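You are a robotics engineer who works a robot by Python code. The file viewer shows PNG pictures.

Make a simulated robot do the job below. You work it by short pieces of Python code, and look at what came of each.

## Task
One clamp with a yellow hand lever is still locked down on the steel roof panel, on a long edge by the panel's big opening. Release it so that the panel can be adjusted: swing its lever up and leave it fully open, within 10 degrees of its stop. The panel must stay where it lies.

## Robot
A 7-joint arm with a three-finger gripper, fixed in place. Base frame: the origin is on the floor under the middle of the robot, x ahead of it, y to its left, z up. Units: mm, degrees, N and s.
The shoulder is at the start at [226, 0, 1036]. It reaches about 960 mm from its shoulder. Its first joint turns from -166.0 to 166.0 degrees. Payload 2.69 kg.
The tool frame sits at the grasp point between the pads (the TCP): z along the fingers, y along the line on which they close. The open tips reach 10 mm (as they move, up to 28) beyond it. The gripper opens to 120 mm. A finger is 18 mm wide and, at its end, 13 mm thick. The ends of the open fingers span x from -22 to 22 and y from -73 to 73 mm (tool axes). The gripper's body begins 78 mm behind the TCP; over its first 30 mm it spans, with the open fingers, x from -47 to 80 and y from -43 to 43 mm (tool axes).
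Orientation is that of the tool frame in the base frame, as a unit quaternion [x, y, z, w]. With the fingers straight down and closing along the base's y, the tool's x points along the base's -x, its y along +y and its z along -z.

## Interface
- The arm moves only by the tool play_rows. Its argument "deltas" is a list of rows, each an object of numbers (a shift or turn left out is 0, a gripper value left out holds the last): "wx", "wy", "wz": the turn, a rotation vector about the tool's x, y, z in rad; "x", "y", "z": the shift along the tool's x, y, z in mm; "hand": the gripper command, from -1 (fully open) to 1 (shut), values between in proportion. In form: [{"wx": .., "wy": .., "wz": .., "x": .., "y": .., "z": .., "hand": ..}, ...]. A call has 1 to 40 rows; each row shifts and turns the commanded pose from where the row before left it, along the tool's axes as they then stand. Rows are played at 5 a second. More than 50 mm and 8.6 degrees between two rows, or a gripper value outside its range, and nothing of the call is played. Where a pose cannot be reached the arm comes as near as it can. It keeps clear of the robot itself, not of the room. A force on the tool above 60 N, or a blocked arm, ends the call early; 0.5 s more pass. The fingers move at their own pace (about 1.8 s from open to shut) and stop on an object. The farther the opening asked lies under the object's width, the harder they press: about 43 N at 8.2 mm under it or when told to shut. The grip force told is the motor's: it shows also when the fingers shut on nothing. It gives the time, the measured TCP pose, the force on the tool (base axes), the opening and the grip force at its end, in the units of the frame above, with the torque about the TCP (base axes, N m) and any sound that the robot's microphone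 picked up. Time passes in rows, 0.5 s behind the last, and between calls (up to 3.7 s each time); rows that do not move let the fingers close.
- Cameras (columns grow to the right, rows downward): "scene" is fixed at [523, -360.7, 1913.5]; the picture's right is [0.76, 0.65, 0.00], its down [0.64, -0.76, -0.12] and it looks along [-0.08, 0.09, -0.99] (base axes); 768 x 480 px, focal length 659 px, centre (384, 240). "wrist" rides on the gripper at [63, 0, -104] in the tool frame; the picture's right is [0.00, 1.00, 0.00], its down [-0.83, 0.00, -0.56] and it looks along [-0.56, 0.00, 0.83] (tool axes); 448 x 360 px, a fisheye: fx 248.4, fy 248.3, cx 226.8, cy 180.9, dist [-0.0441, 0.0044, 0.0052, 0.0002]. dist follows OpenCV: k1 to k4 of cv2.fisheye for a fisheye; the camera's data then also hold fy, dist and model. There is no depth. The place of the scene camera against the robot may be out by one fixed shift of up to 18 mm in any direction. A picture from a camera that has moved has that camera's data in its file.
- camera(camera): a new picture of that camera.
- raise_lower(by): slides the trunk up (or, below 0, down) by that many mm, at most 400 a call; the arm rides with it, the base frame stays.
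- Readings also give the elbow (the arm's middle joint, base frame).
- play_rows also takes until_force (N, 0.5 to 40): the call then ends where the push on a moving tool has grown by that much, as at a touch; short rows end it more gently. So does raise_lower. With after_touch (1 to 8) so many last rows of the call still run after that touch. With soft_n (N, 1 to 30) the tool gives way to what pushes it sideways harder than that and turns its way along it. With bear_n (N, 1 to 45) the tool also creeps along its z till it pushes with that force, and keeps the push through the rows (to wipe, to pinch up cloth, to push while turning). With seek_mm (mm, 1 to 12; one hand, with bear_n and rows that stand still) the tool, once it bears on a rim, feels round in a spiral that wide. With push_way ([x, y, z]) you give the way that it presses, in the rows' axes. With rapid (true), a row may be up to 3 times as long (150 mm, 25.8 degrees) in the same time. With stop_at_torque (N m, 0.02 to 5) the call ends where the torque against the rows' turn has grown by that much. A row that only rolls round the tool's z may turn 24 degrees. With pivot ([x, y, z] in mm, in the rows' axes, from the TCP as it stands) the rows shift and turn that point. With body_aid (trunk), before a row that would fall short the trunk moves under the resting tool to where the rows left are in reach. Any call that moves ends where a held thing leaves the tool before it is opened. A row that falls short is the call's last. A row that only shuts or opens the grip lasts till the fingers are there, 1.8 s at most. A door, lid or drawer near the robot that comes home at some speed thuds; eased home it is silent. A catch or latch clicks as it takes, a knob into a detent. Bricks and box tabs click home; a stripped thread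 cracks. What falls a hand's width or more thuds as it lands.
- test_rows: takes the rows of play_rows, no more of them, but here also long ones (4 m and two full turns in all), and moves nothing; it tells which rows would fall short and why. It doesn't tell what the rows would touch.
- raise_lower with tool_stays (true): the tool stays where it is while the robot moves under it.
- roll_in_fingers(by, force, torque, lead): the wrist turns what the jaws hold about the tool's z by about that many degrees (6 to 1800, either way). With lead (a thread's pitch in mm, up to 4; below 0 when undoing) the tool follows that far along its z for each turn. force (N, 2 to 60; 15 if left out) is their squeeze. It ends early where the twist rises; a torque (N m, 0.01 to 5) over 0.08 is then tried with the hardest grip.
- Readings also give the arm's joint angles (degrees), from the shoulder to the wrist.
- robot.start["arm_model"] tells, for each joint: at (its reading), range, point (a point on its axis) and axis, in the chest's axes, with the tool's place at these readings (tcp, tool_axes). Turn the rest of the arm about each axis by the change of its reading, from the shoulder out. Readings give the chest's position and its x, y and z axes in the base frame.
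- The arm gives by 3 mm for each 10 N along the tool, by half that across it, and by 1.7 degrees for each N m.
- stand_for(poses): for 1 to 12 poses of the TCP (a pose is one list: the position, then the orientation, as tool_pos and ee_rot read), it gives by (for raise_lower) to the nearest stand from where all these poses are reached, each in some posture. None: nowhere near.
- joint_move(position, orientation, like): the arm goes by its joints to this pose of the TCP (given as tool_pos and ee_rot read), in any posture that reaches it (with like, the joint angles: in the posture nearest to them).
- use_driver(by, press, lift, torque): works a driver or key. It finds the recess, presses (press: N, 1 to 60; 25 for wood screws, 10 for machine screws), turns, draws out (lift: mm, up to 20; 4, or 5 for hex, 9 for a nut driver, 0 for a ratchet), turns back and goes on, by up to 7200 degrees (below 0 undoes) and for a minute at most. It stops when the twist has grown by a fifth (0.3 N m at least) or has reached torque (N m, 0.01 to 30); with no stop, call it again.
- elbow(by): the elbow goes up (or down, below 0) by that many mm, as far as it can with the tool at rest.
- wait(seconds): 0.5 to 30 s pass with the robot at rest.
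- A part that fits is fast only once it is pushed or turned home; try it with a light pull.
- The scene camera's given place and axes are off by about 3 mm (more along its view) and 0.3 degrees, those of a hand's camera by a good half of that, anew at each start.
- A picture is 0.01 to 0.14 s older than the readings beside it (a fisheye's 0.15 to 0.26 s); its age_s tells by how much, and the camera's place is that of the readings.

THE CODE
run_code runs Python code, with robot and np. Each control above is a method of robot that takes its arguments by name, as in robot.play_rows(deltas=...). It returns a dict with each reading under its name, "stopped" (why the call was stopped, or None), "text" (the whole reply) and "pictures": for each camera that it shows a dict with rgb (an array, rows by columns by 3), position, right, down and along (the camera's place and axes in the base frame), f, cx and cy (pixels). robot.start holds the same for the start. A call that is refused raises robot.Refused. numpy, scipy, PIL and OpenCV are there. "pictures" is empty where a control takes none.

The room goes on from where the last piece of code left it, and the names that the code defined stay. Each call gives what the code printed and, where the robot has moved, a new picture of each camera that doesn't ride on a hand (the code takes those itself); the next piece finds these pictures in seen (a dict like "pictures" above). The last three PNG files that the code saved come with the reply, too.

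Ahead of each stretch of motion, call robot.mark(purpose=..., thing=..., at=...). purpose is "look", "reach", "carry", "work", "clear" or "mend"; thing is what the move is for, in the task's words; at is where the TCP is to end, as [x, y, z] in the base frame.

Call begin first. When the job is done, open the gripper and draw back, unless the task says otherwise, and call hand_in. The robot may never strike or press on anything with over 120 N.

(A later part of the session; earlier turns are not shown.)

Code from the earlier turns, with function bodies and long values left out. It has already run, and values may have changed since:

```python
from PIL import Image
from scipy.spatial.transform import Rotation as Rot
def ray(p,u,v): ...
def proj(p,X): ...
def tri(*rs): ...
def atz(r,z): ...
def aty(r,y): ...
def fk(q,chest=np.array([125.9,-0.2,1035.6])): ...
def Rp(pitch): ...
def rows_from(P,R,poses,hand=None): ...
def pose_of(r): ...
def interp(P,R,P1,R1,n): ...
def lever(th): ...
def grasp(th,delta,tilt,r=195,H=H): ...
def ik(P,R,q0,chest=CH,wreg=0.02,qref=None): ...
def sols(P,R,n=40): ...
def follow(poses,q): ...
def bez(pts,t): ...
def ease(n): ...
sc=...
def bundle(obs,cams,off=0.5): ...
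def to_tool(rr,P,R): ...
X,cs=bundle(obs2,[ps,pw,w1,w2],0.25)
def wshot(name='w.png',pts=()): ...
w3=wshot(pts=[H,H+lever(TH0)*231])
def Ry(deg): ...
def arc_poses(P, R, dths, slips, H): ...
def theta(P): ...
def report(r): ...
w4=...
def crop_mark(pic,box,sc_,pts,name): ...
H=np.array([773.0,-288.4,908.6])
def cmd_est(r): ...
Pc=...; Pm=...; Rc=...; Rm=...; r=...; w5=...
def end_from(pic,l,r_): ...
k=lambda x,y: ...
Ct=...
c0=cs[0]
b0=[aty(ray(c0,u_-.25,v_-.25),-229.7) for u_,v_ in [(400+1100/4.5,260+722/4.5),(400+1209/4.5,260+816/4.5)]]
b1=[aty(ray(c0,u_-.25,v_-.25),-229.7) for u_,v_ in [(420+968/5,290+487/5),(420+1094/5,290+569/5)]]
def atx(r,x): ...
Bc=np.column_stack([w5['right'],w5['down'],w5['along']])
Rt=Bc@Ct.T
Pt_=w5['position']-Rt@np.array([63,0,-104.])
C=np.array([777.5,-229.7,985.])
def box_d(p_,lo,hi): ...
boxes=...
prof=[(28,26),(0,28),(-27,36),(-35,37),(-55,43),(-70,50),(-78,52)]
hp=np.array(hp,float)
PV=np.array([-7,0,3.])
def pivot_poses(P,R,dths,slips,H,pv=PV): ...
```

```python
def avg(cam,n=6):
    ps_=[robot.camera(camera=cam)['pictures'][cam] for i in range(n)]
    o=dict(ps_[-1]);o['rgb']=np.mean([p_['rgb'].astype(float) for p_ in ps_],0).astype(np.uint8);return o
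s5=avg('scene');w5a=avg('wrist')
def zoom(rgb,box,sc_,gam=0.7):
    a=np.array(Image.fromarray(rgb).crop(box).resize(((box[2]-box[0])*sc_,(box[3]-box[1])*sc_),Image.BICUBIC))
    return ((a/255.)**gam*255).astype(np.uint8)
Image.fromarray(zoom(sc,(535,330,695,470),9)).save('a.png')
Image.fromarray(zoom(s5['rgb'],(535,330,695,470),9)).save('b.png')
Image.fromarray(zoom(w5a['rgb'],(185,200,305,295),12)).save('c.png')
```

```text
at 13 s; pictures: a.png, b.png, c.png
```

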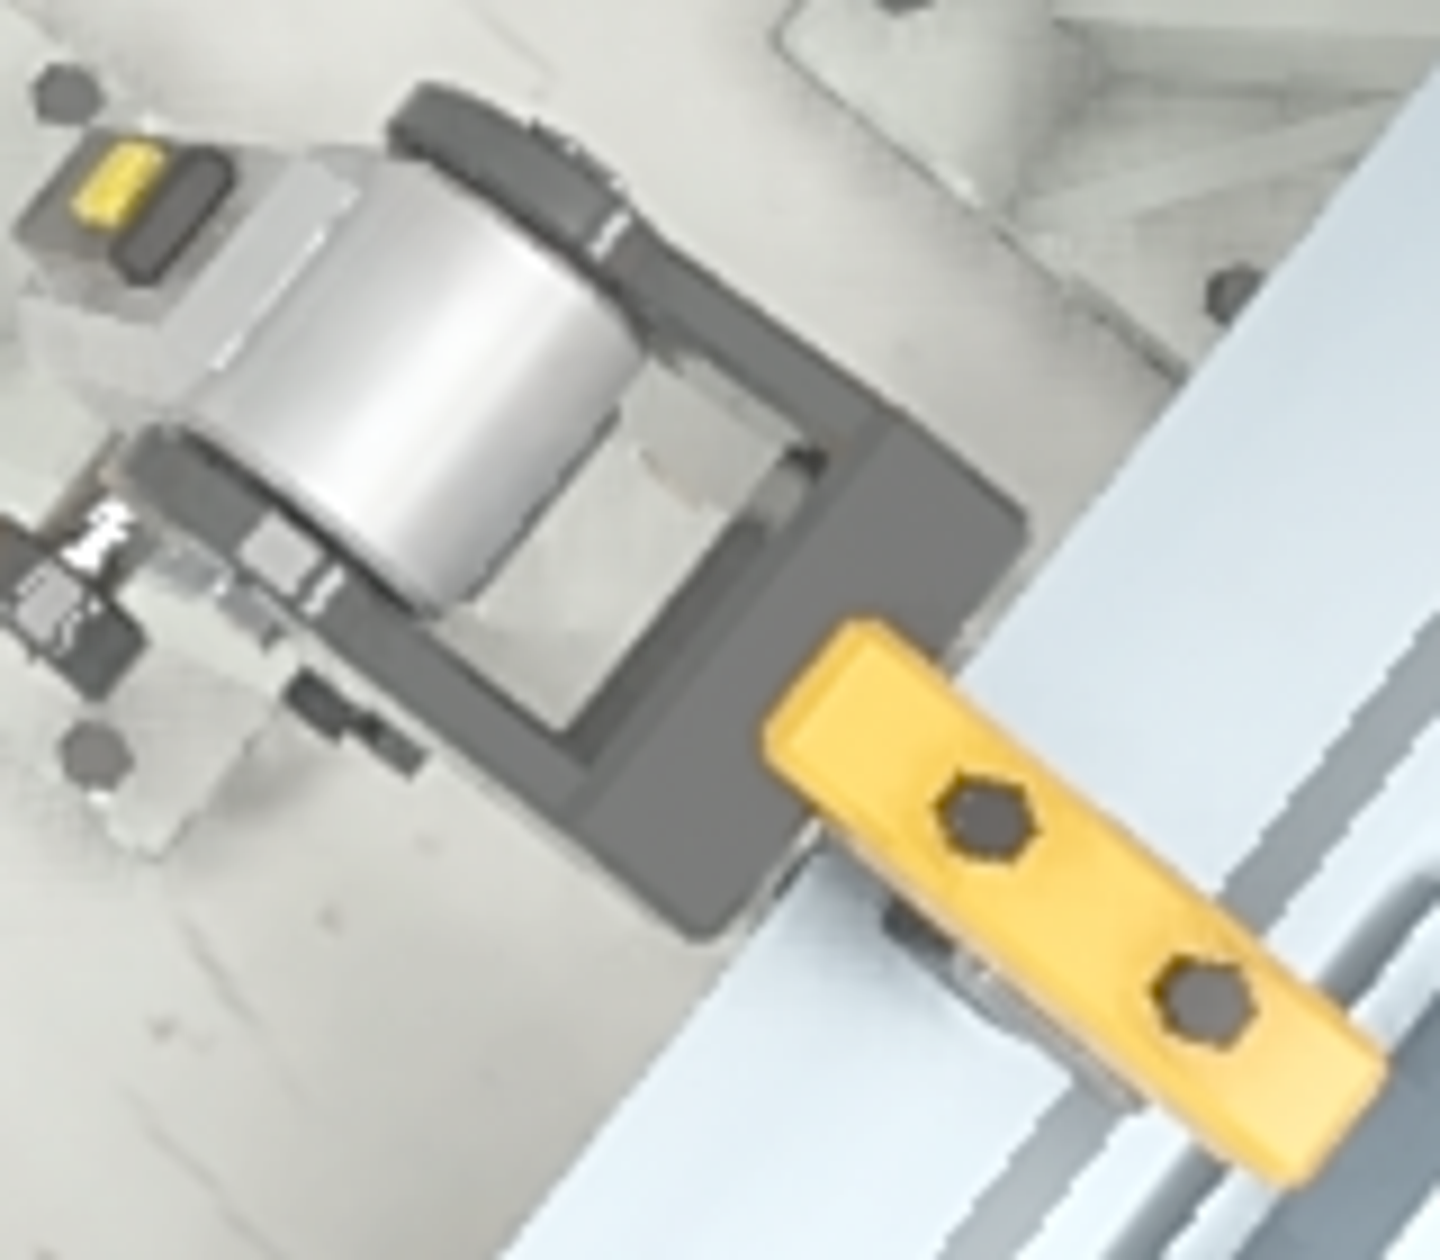

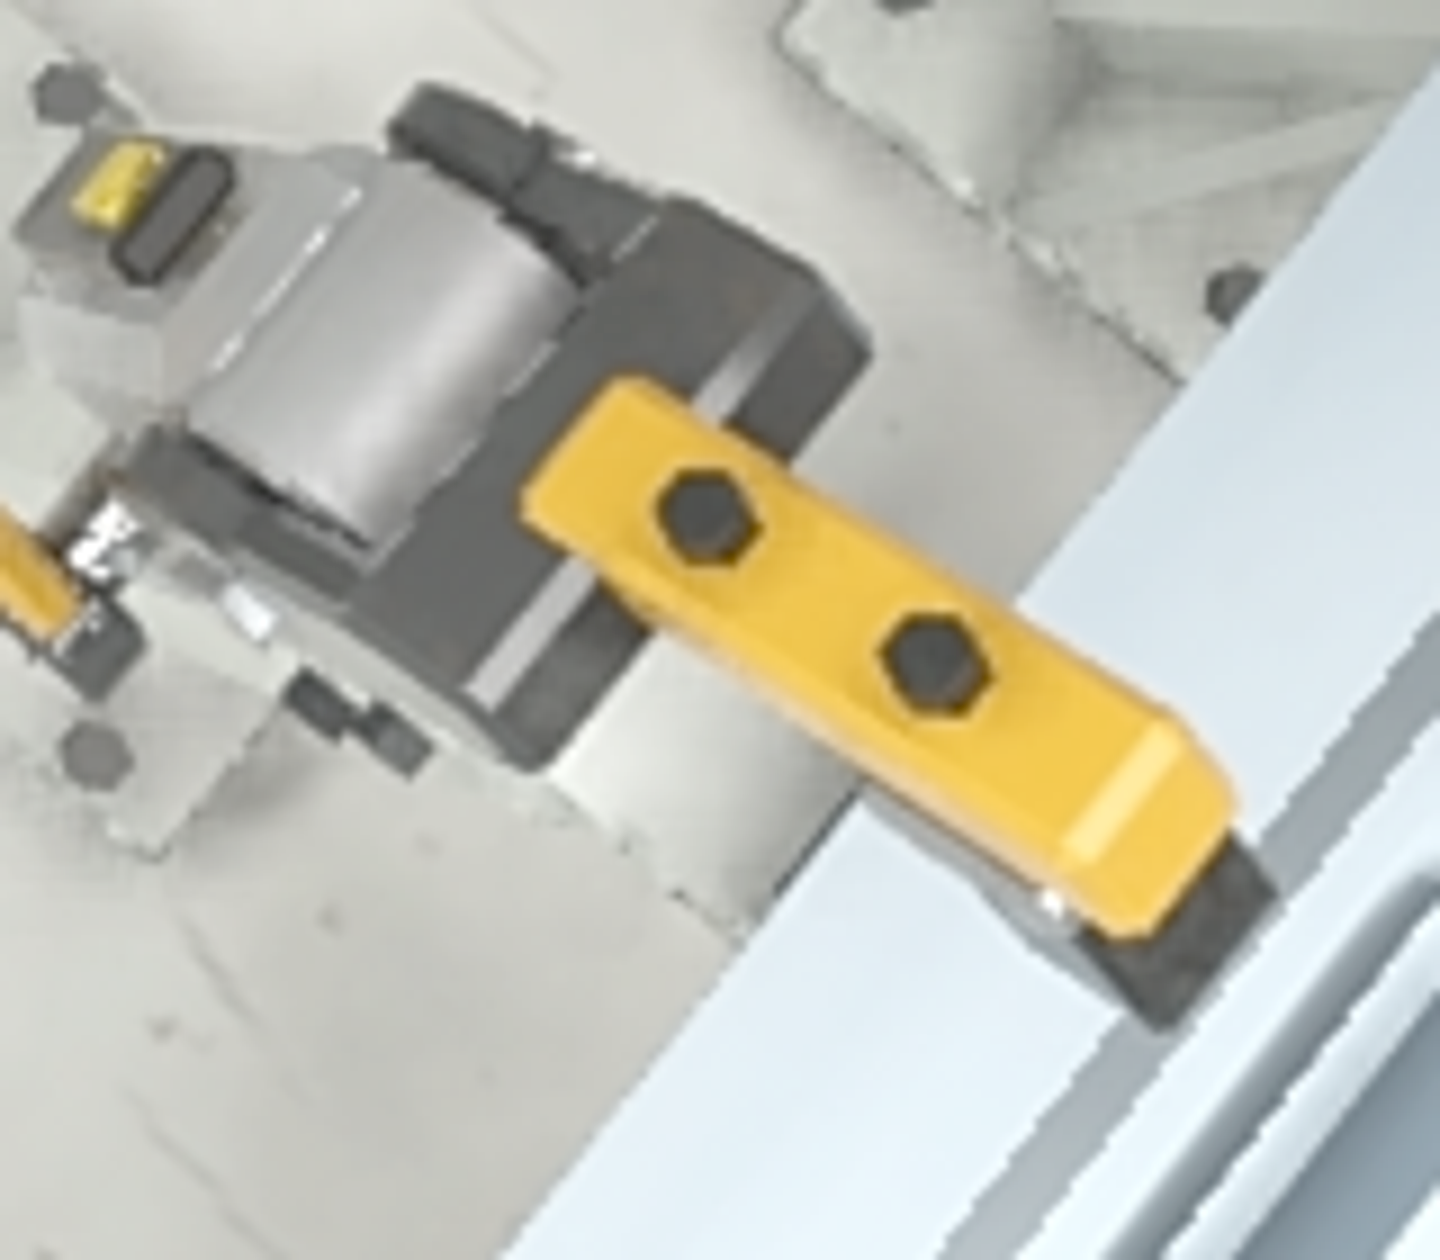

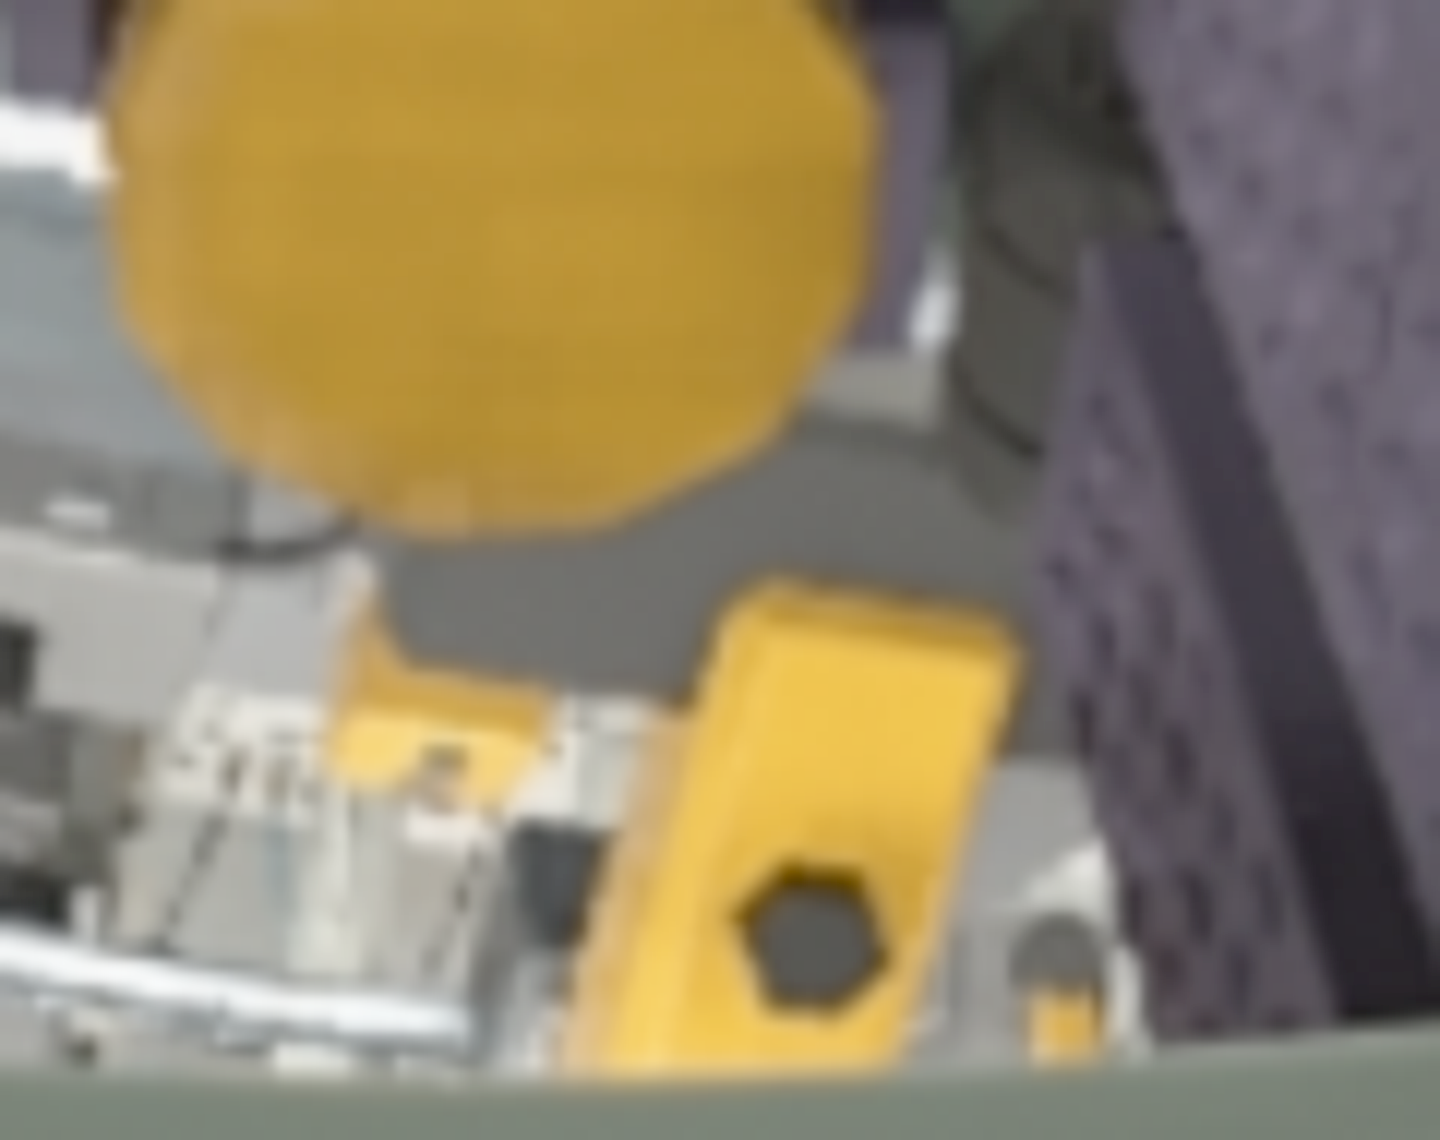

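```python
o=.25
F1=tri(ray(c0,588.1-o,407.8-o),ray(w5,218.3-o,255-o));print('fork far top -y now',F1)
F0=tri(ray(c0,612.8-o,434.7-o),ray(cs[2],250-o,272.8-o));print('closed',F0)
F0b=tri(ray(c0,649.3-o,388.5-o),ray(cs[2],286-o,276.7-o));print('closed +y',F0b)
B1=tri(ray(c0,535+708/9-o,330+518/9-o),ray(w5,185+810/12-o,200+940/12-o));print('bolt now',B1)
Y1=tri(ray(c0,535+575/9-o,330+435/9-o),ray(w5,185+875/12-o,200+612/12-o));print('finger base now',Y1)
Y0=tri(ray(c0,535+812/9-o,330+678/9-o),ray(cs[2],220+418/9-o,150+1145/9-o));print('finger base closed',Y0)
print('disc edge near',tri(ray(c0,535+140/9,330+460/9),ray(cs[2],220+335/9,150+850/9)))
print('head top',tri(ray(c0,535+450/9,330+370/9),ray(cs[2],220+495/9,150+1030/9)))
# rigid rotation fit in the x-z plane
A_=np.array([F0[0],Y0[0]])[:,[0,2]];B_=np.array([F1[0],Y1[0]])[:,[0,2]]
for al in (45,50,55):
    c_,s_=np.cos(np.radians(al)),np.sin(np.radians(al));M=np.array([[c_,-s_],[s_,c_]])
    print(al,[np.linalg.solve(np.eye(2)-M,b-M@a) for a,b in zip(A_,B_)])
```

```text
fork far top -y now (array([ 788.65, -268.77, 1067.79]), [0.6, 0.6])
closed (array([ 851.17, -267.9 , 1018.17]), [1.6, 1.6])
closed +y (array([ 851.5 , -192.21, 1018.19]), [2.2, 2.2])
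bolt now (array([ 791.78, -230.47, 1086.31]), [0.4, 0.4])
finger base now (array([ 778.92, -230.35, 1059.86]), [1.0, 1.0])
finger base closed (array([ 838.24, -231.93, 1024.14]), [2.6, 2.6])
disc edge near (array([ 754.35, -265.05,  978.48]), [0.0, 0.0])
head top (array([ 775.32, -227.99, 1005.11]), [1.6, 1.6])
45 [array([760.  , 967.52]), array([765.47, 970.4 ])]
50 [array([766.7 , 975.95]), array([770.28, 978.4 ])]
55 [array([772.24, 982.94]), array([774.28, 985.03])]
at 13 s; pictures: none, as the robot has not moved
```

```python
C=np.array([775,-230.,981.])
boxes={'finger':(np.array([60,-12.5,20]),np.array([172,12.5,52])),'pad':(np.array([95,-14,-5]),np.array([175,14,30])),'fork':(np.array([0,-39,12]),np.array([78,39,38]))}
prof=[(28,25),(0,27),(-27,31),(-35,31),(-55,32),(-70,34),(-78,36)]
hp=[[x,y,z] for x in np.linspace(-23,23,7) for z in np.linspace(-78,28,25) for y in (13,np.interp(-z,[-a for a,b in prof],[b for a,b in prof]))]
hp+=[[x,43,z] for x in np.linspace(-47,80,12) for z in (-78,-93,-108,-130)]
hp=np.array(hp,float)
PV=np.array([-5,0,2.])
Pe,Re=cmd_est(r);print(Pe,Pc)
# start from the commanded pose, easing off part of the outward pull
P_s=Pc-lever(52)*1.0+np.array([0,-1.0,0])
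d=np.cumsum([1.5]+[3.3]*5+[1.1]*34);slip=d+4*np.minimum(1,d/30)
poses=pivot_poses(P_s,Rc,d,slip,H,PV)
for d_,(P,R) in list(zip(d,poses))[3::4]:
    W=hp@R.T+P-np.array([0,0,3])
    print(round(53.7+d_),P,{nm:float(round(min(box_d((W-C)@Ry(-al),lo,hi).min() for al in 54+d_*np.array([.7,.85,1,1.2,1.4])),1)) for nm,(lo,hi) in boxes.items()})
rows=rows_from(Pc,Rc,poses)
print(robot.test_rows(deltas=rows)['text'])
```

```text
[ 644.97 -290.26 1070.28] [ 648.45 -288.4  1068.01]
65 [ 682.83 -289.52 1087.39] {'finger': 42.0, 'pad': 72.2, 'fork': 50.4}
74 [ 711.25 -289.58 1098.14] {'finger': 16.5, 'pad': 24.6, 'fork': 17.7}
78 [ 726.   -289.6  1101.86] {'finger': 13.7, 'pad': 14.6, 'fork': 14.0}
83 [ 741.   -289.6  1104.42] {'finger': 14.3, 'pad': 12.8, 'fork': 9.6}
87 [ 756.15 -289.6  1105.88] {'finger': 14.9, 'pad': 13.4, 'fork': 5.2}
92 [ 771.37 -289.59 1106.18] {'finger': 15.4, 'pad': 13.8, 'fork': 4.9}
96 [ 786.56 -289.58 1105.31] {'finger': 18.1, 'pad': 14.5, 'fork': 7.8}
100 [ 801.64 -289.56 1103.28] {'finger': 19.8, 'pad': 17.3, 'fork': 22.0}
105 [ 816.52 -289.53 1100.09] {'finger': 20.5, 'pad': 18.0, 'fork': 37.8}
109 [ 831.11 -289.49 1095.78] {'finger': 24.2, 'pad': 18.7, 'fork': 52.9}
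every row is in reach
at 13 s; pictures: scene
```

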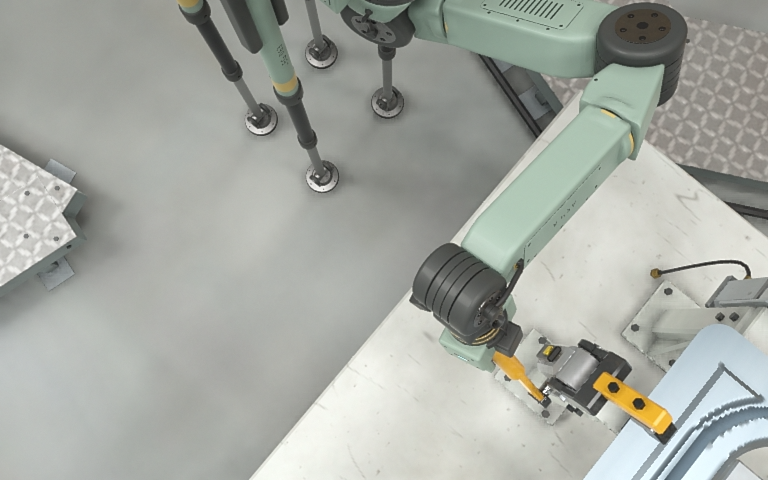

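```python
robot.mark(purpose='work',thing='yellow hand lever of the clamp',at=[float(v) for v in poses[-1][0]])
r=robot.play_rows(deltas=rows,until_force=14);print(r['text']);print(r['stopped'])
Pm,Rm=report(r)
w6=wshot(pts=[H,H+lever(theta(Pm))*231])
print(Rm.T@np.array(r['torque']),Rm.T@np.array(r['contact_force']))
```

```text
time_s: 14.4
tool_pos: [663.4, -289.4, 1081.4]
ee_rot: [-0.109, 0.972, -0.033, 0.207]
contact_force: [-0.2, 0.0, -0.6]
torque: [-0.01, 0.03, 0.01]
width: 0.0
grip_force: 35.0
joint angles: [-17.0, 114.8, 70.2, 100.5, 86.1, 101.3, 81.3]
elbow: [544.0, 60.3, 1196.9]
joints allow a turn about the tool's z of: [90.0, -250.0]
trunk travel left (down, up): [-612.0, 2.0]
chest position: [125.5, -0.1, 1034.9]
chest axes: [[1.0, 0.0, 0.0005], [0.0, 1.0, 0.0], [-0.0005, 0.0, 1.0]]
stopped in row 3: the force on the tool changed by as much as was asked; the commanded pose now lies on the row's line, as far along as the tool got
stopped in row 3: the force on the tool changed by as much as was asked; the commanded pose now lies on the row's line, as far along as the tool got
theta 57.6 r 204.6 y -289.4 pitch -65.8  F tang -0.5 rad -0.4 y 0.0 z axis [ 0.41 -0.02 -0.91]
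[-0.    0.03 -0.01] [0.42 0.11 0.47]
at 14 s; pictures: scene, w.png
```

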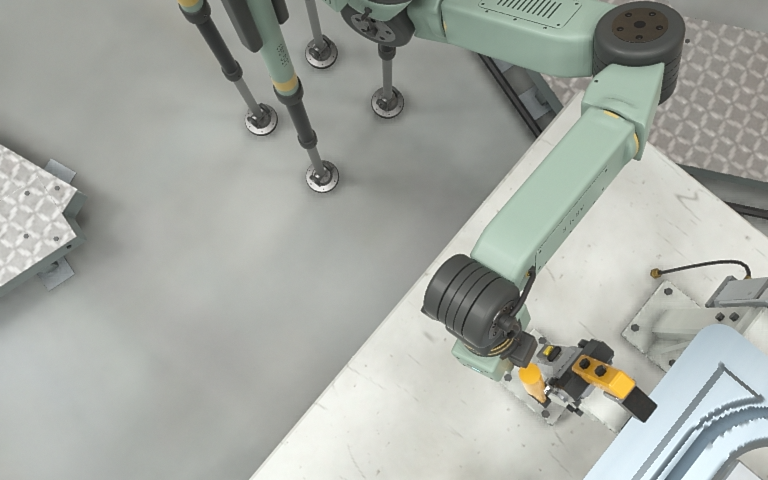

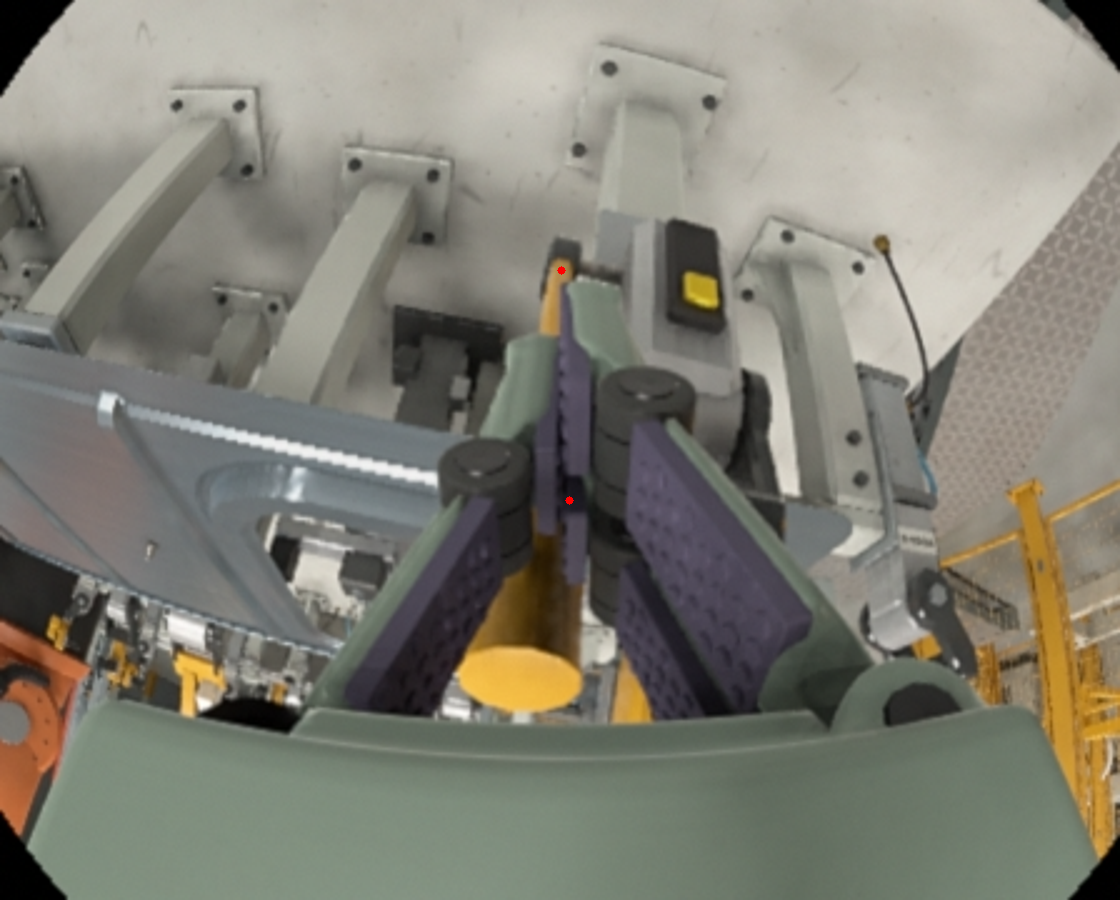

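```python
s6=avg('scene');w6a=avg('wrist')
Image.fromarray(zoom(s6['rgb'],(500,320,680,440),8)).save('a.png')
Image.fromarray(zoom(w6a['rgb'],(160,80,320,295),6)).save('c.png')
print('changed since',np.abs(w6a['rgb'].astype(float)-w6['rgb'])[240:290,180:240].mean())
E=end_from(w6,k(458,676),k(583,682));print(E,theta(E),np.linalg.norm(E-H))
for th in range(62,76,2):print(th,proj(c0,H+lever(th)*231.5),proj(w6,H+lever(th)*231.5)*2.5)
```

```text
changed since 2.0164444444444443
[ 687.63 -287.89 1125.66] 68.53157484728575 233.24608435264466
62 [508.54 357.39] [544.06 584.63]
64 [513.75 361.5 ] [534.78 615.72]
66 [519.05 365.71] [526.48 642.58]
68 [524.43 370.01] [519.11 665.6 ]
70 [529.89 374.38] [512.58 685.17]
72 [535.4  378.83] [506.8  701.68]
74 [540.97 383.35] [501.71 715.5 ]
at 14 s; pictures: a.png, c.png
```

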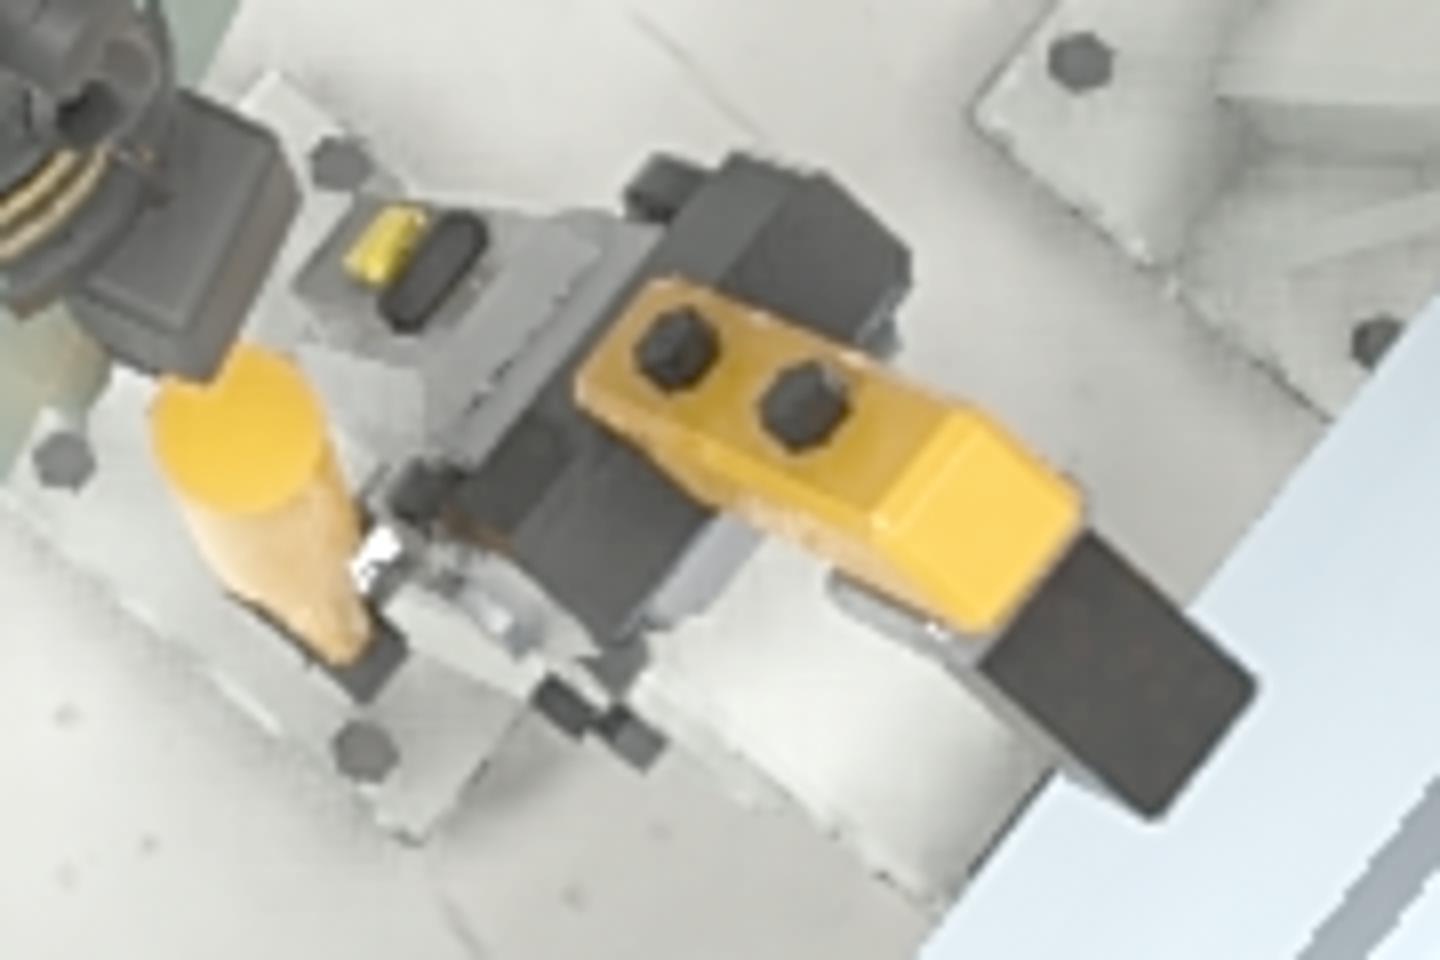

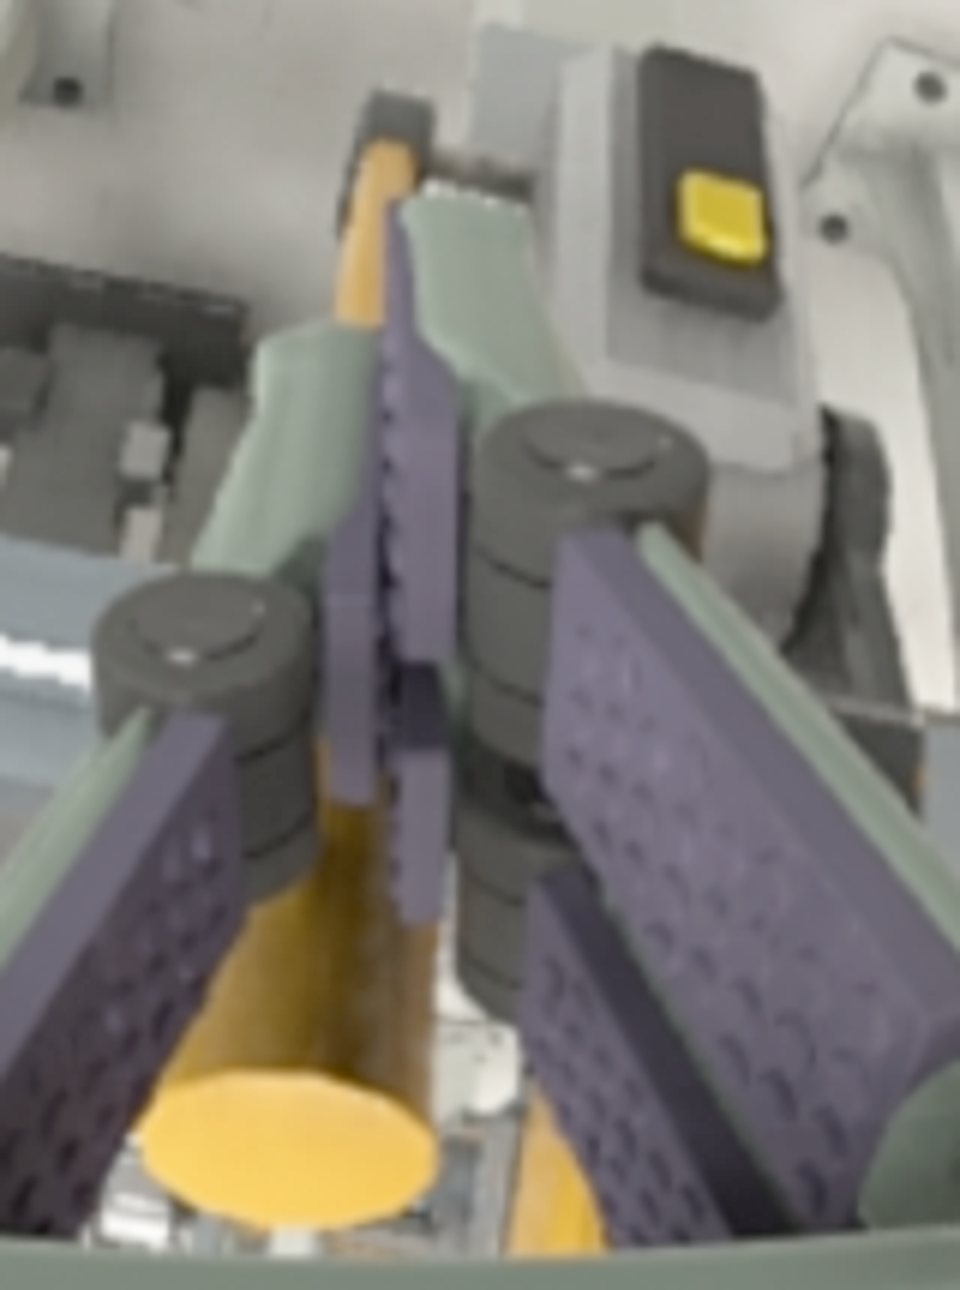

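```python
TIP=np.array([-22,6.5,26.])
def push_pose(th,gap=0,rc=204):
    tang=np.array([np.sin(np.radians(th)),0,np.cos(np.radians(th))])
    pit=np.interp(th,[69,90,135],[-58,-52,-52])
    R=Rot.from_rotvec(tang*np.radians(GAM)).as_matrix()@Rp(pit)
    Q=H+lever(th)*rc-tang*(12.6+gap)
    return Q-R@TIP,R
for GAM in (8,-8): print(GAM,push_pose(90)[1][:,2])
GAM=8 if (lambda:0)() else 8
GAM=8
if push_pose(90)[1][1,2]<0: GAM=-8
prof=[(28,13),(0,15),(-27,19),(-35,20),(-55,27),(-70,33),(-78,36)]
hp=[[x,y,z] for x in np.linspace(-23,23,7) for z in np.linspace(-78,28,25) for y in (0,np.interp(-z,[-a for a,b in prof],[b for a,b in prof]))]
hp+=[[x,43,z] for x in np.linspace(-47,80,12) for z in (-78,-93,-108,-130)]
hp=np.array(hp,float)
for th in range(69,131,10):
    P,R=push_pose(th);W=hp@R.T+P
    print(th,P,{nm:float(round(min(box_d((W-C)@Ry(-al),lo,hi).min() for al in 75+(th-69)*np.array([.3,.7,1,1.3,1.6])),1)) for nm,(lo,hi) in boxes.items()})
Pc,Rc=Pm,Rm
P1,R1=push_pose(69,gap=3)
print('tip now',Pm+Rm@TIP,'gap',-(Pm+Rm@TIP-H)@np.array([np.sin(np.radians(69)),0,np.cos(np.radians(69))])-12.6,'turn',np.degrees(Rot.from_matrix(Rm.T@R1).magnitude()),P1-Pm)
set_=interp(Pm,Rm,P1,R1,3)
print(robot.test_rows(deltas=rows_from(Pm,Rm,set_+[push_pose(th) for th in range(72,133,4)]))['text'])
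```

```text
8 [ 0.62  0.11 -0.78]
-8 [ 0.62 -0.11 -0.78]
69 [ 656.09 -297.8  1103.89] {'finger': 71.4, 'pad': 90.3, 'fork': 75.4}
79 [ 688.99 -296.91 1114.18] {'finger': 39.0, 'pad': 42.4, 'fork': 47.9}
89 [ 723.55 -295.91 1118.48] {'finger': 35.0, 'pad': 34.0, 'fork': 30.8}
99 [ 758.98 -295.07 1118.09] {'finger': 23.1, 'pad': 25.1, 'fork': 24.1}
109 [ 793.88 -294.24 1111.72] {'finger': 5.9, 'pad': 4.2, 'fork': 33.0}
119 [ 827.15 -293.43 1099.37] {'finger': 3.8, 'pad': 0.8, 'fork': 55.0}
129 [ 857.77 -292.67 1081.43] {'finger': 0.0, 'pad': 0.0, 'fork': 40.8}
tip now [ 692.35 -278.6  1065.66] gap 6.408021109260202 turn 18.454424278719554 [-10.11  -8.4   21.41]
every row is in reach
at 14 s; pictures: scene
```

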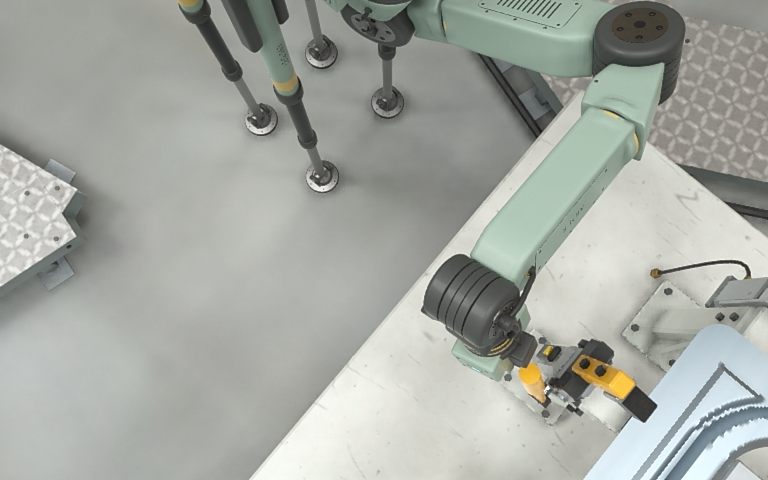

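```python
def push_pose(th,gap=0,rc=204):
    tang=np.array([np.sin(np.radians(th)),0,np.cos(np.radians(th))])
    pit=np.interp(th,[69,95,135],[-60,-56,-58])
    R=Rp(pit)@Rot.from_rotvec([np.radians(-9),0,0]).as_matrix()@Rot.from_rotvec([0,0,np.radians(ROLL)]).as_matrix()
    Q=H+lever(th)*rc-tang*(12.6+gap)
    return Q-R@TIP,R
ROLL=-5
print(push_pose(90)[1],Rm)
mins=[]
for th in range(69,131,10):
    P,R=push_pose(th);W=hp@R.T+P
    c_={nm:float(round(min(box_d((W-C)@Ry(-al),lo,hi).min() for al in 75+(th-69)*np.array([.3,.7,1,1.3,1.6])),1)) for nm,(lo,hi) in boxes.items()}
    print(th,P,c_);mins.append(min(c_.values()))
P1,R1=push_pose(69,gap=3)
print('turn',np.degrees(Rot.from_matrix(Rm.T@R1).magnitude()),P1-Pm)
set_=interp(Pm,Rm,P1,R1,3)
t=robot.test_rows(deltas=rows_from(Pm,Rm,set_+[push_pose(th) for th in range(72,133,4)]))['text'];print(t)
if min(mins)>12 and 'every row' in t:
    robot.mark(purpose='mend',thing='yellow hand lever of the clamp',at=[float(v) for v in P1])
    r=robot.play_rows(deltas=rows_from(Pm,Rm,set_));print(r['text'])
    Pc,Rc=P1,R1;Pm,Rm=report(r)
    w7=wshot(pts=[H,H+lever(69)*231,Pm+Rm@TIP])
```

```text
[[-0.83 -0.16  0.54]
 [-0.09  0.98  0.16]
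 [-0.56  0.08 -0.83]] [[-0.89 -0.2   0.41]
 [-0.23  0.97 -0.02]
 [-0.39 -0.11 -0.91]]
69 [ 657.46 -300.76 1104.96] {'finger': 71.9, 'pad': 90.9, 'fork': 75.9}
79 [ 690.76 -300.76 1116.05] {'finger': 39.1, 'pad': 42.7, 'fork': 49.2}
89 [ 725.65 -300.76 1121.12] {'finger': 39.1, 'pad': 37.6, 'fork': 36.5}
99 [ 761.17 -300.76 1120.43] {'finger': 41.6, 'pad': 37.6, 'fork': 29.1}
109 [ 796.28 -300.76 1114.23] {'finger': 33.4, 'pad': 32.5, 'fork': 34.8}
119 [ 829.74 -300.76 1102.05] {'finger': 31.1, 'pad': 28.6, 'fork': 58.3}
129 [ 860.52 -300.76 1084.26] {'finger': 34.9, 'pad': 30.7, 'fork': 52.6}
turn 13.910561051872978 [ -8.74 -11.36  22.49]
every row is in reach
time_s: 15.5
tool_pos: [655.4, -300.6, 1102.7]
ee_rot: [-0.062, 0.962, 0.064, 0.26]
contact_force: [-0.8, -0.6, -0.1]
torque: [0.0, 0.01, -0.04]
width: 0.0
grip_force: 35.2
joint angles: [-9.8, 121.6, 75.7, 96.3, 87.1, 108.1, 86.7]
elbow: [529.5, 20.3, 1230.2]
joints allow a turn about the tool's z of: [80.0, -250.0]
trunk travel left (down, up): [-612.0, 2.0]
chest position: [126.0, 0.1, 1034.7]
chest axes: [[1.0, 0.0, -0.0002], [0.0, 1.0, -0.0002], [0.0002, 0.0002, 1.0]]
theta 58.8 r 226.9 y -300.6 pitch -60.1  F tang -0.7 rad 0.3 y -0.6 z axis [ 0.49  0.16 -0.86]
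at 15 s; pictures: scene, w.png
```

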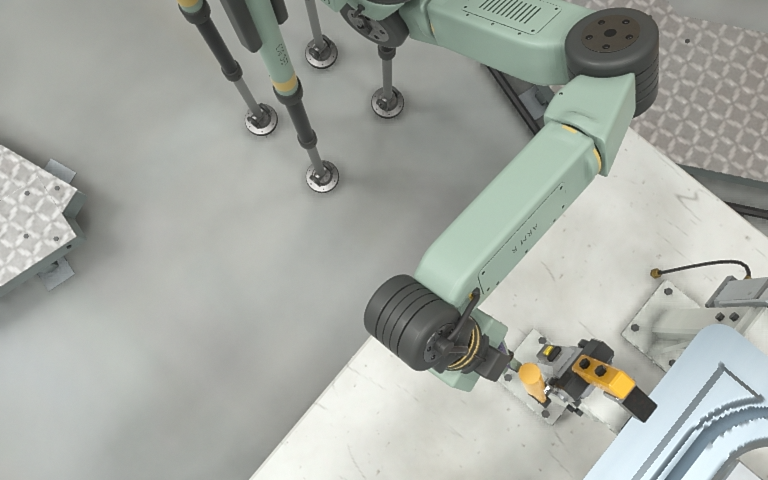

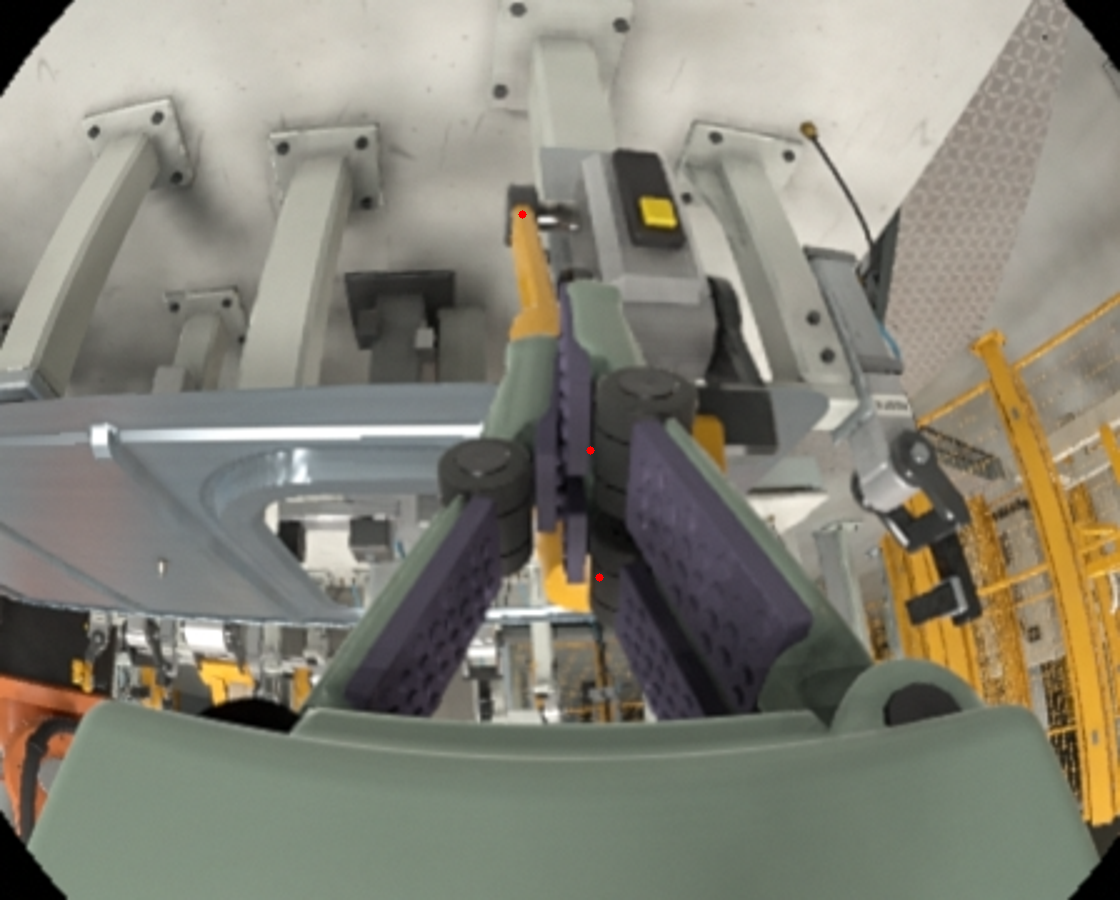

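```python
ths=69+np.arange(1,41)*1.2-0.8
poses=[push_pose(th) for th in ths]
rows=rows_from(Pc,Rc,poses)
robot.mark(purpose='work',thing='yellow hand lever of the clamp',at=[float(v) for v in poses[-1][0]])
r=robot.play_rows(deltas=rows,until_force=20);print(r['text'])
Pm,Rm=report(r);Q=Pm+Rm@TIP;thl=theta(Q)+np.degrees(12.6/204);print('tip',Q,'lever about',thl)
w8=wshot(pts=[H,H+lever(thl)*231,Q])
```

```text
time_s: 18.6
tool_pos: [693.3, -302.3, 1114.0]
ee_rot: [-0.062, 0.958, 0.065, 0.272]
contact_force: [-3.5, 0.4, -1.4]
torque: [-0.02, 0.08, 0.06]
width: 0.0
grip_force: 35.3
joint angles: [-8.6, 122.0, 78.1, 90.0, 90.1, 106.4, 92.6]
elbow: [530.0, 9.8, 1231.2]
joints allow a turn about the tool's z of: [80.0, -260.0]
trunk travel left (down, up): [-612.0, 2.0]
chest position: [125.7, -0.2, 1034.8]
chest axes: [[1.0, 0.0, 0.0002], [0.0, 1.0, 0.0002], [-0.0002, -0.0002, 1.0]]
stopped in row 13: the force on the tool changed by as much as was asked; the commanded pose now lies on the row's line, as far along as the tool got
theta 68.8 r 220.3 y -302.3 pitch -58.7  F tang -3.8 rad -0.0 y 0.4 z axis [ 0.51  0.16 -0.84]
tip [ 724.22 -289.95 1104.3 ] lever about 79.54155551672065
at 19 s; pictures: scene, w.png
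```

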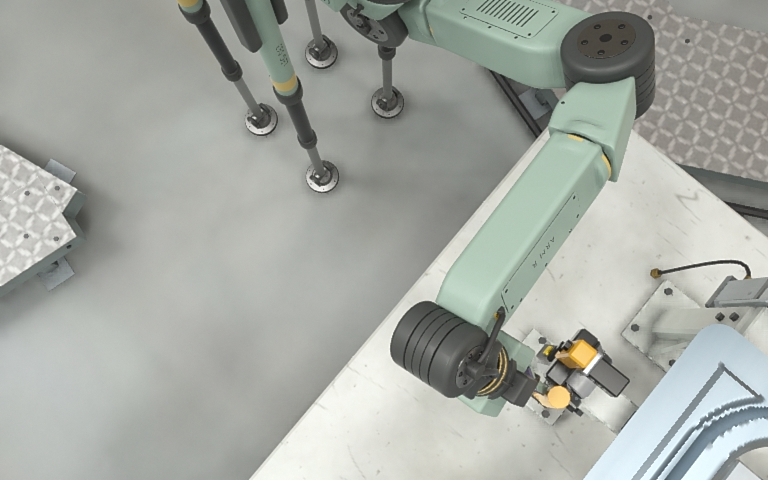

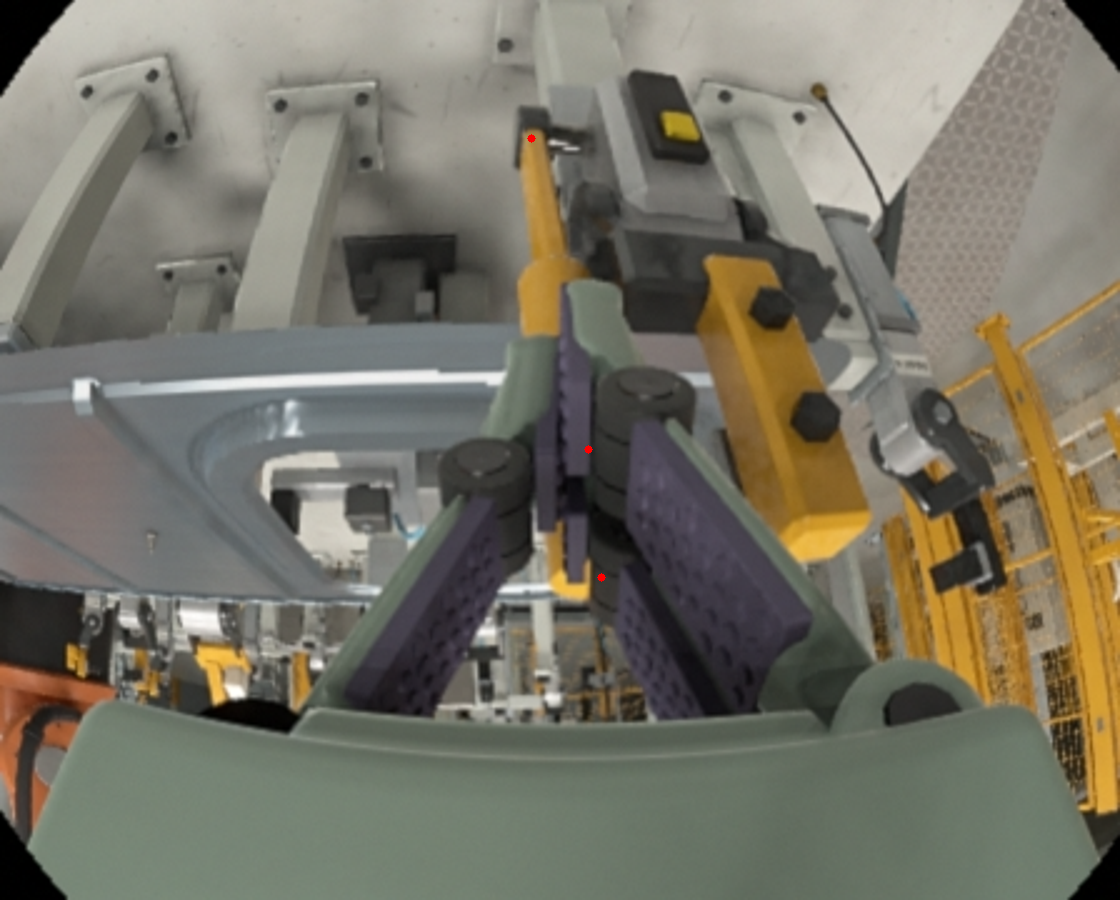

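```python
s8=avg('scene');w8a=avg('wrist')
Image.fromarray(zoom(s8['rgb'],(500,310,680,440),8)).save('a.png')
Image.fromarray(zoom(w8a['rgb'],(190,20,420,260),5)).save('c.png')
Image.fromarray(zoom(w8a['rgb'],(0,220,300,300),5)).save('b.png')
for th in range(76,88,2):print(th,proj(c0,H+lever(th)*231.5))
```

```text
76 [546.57 387.92]
78 [552.2  392.53]
80 [557.84 397.18]
82 [563.47 401.85]
84 [569.1  406.53]
86 [574.69 411.22]
at 19 s; pictures: a.png, c.png, b.png
```

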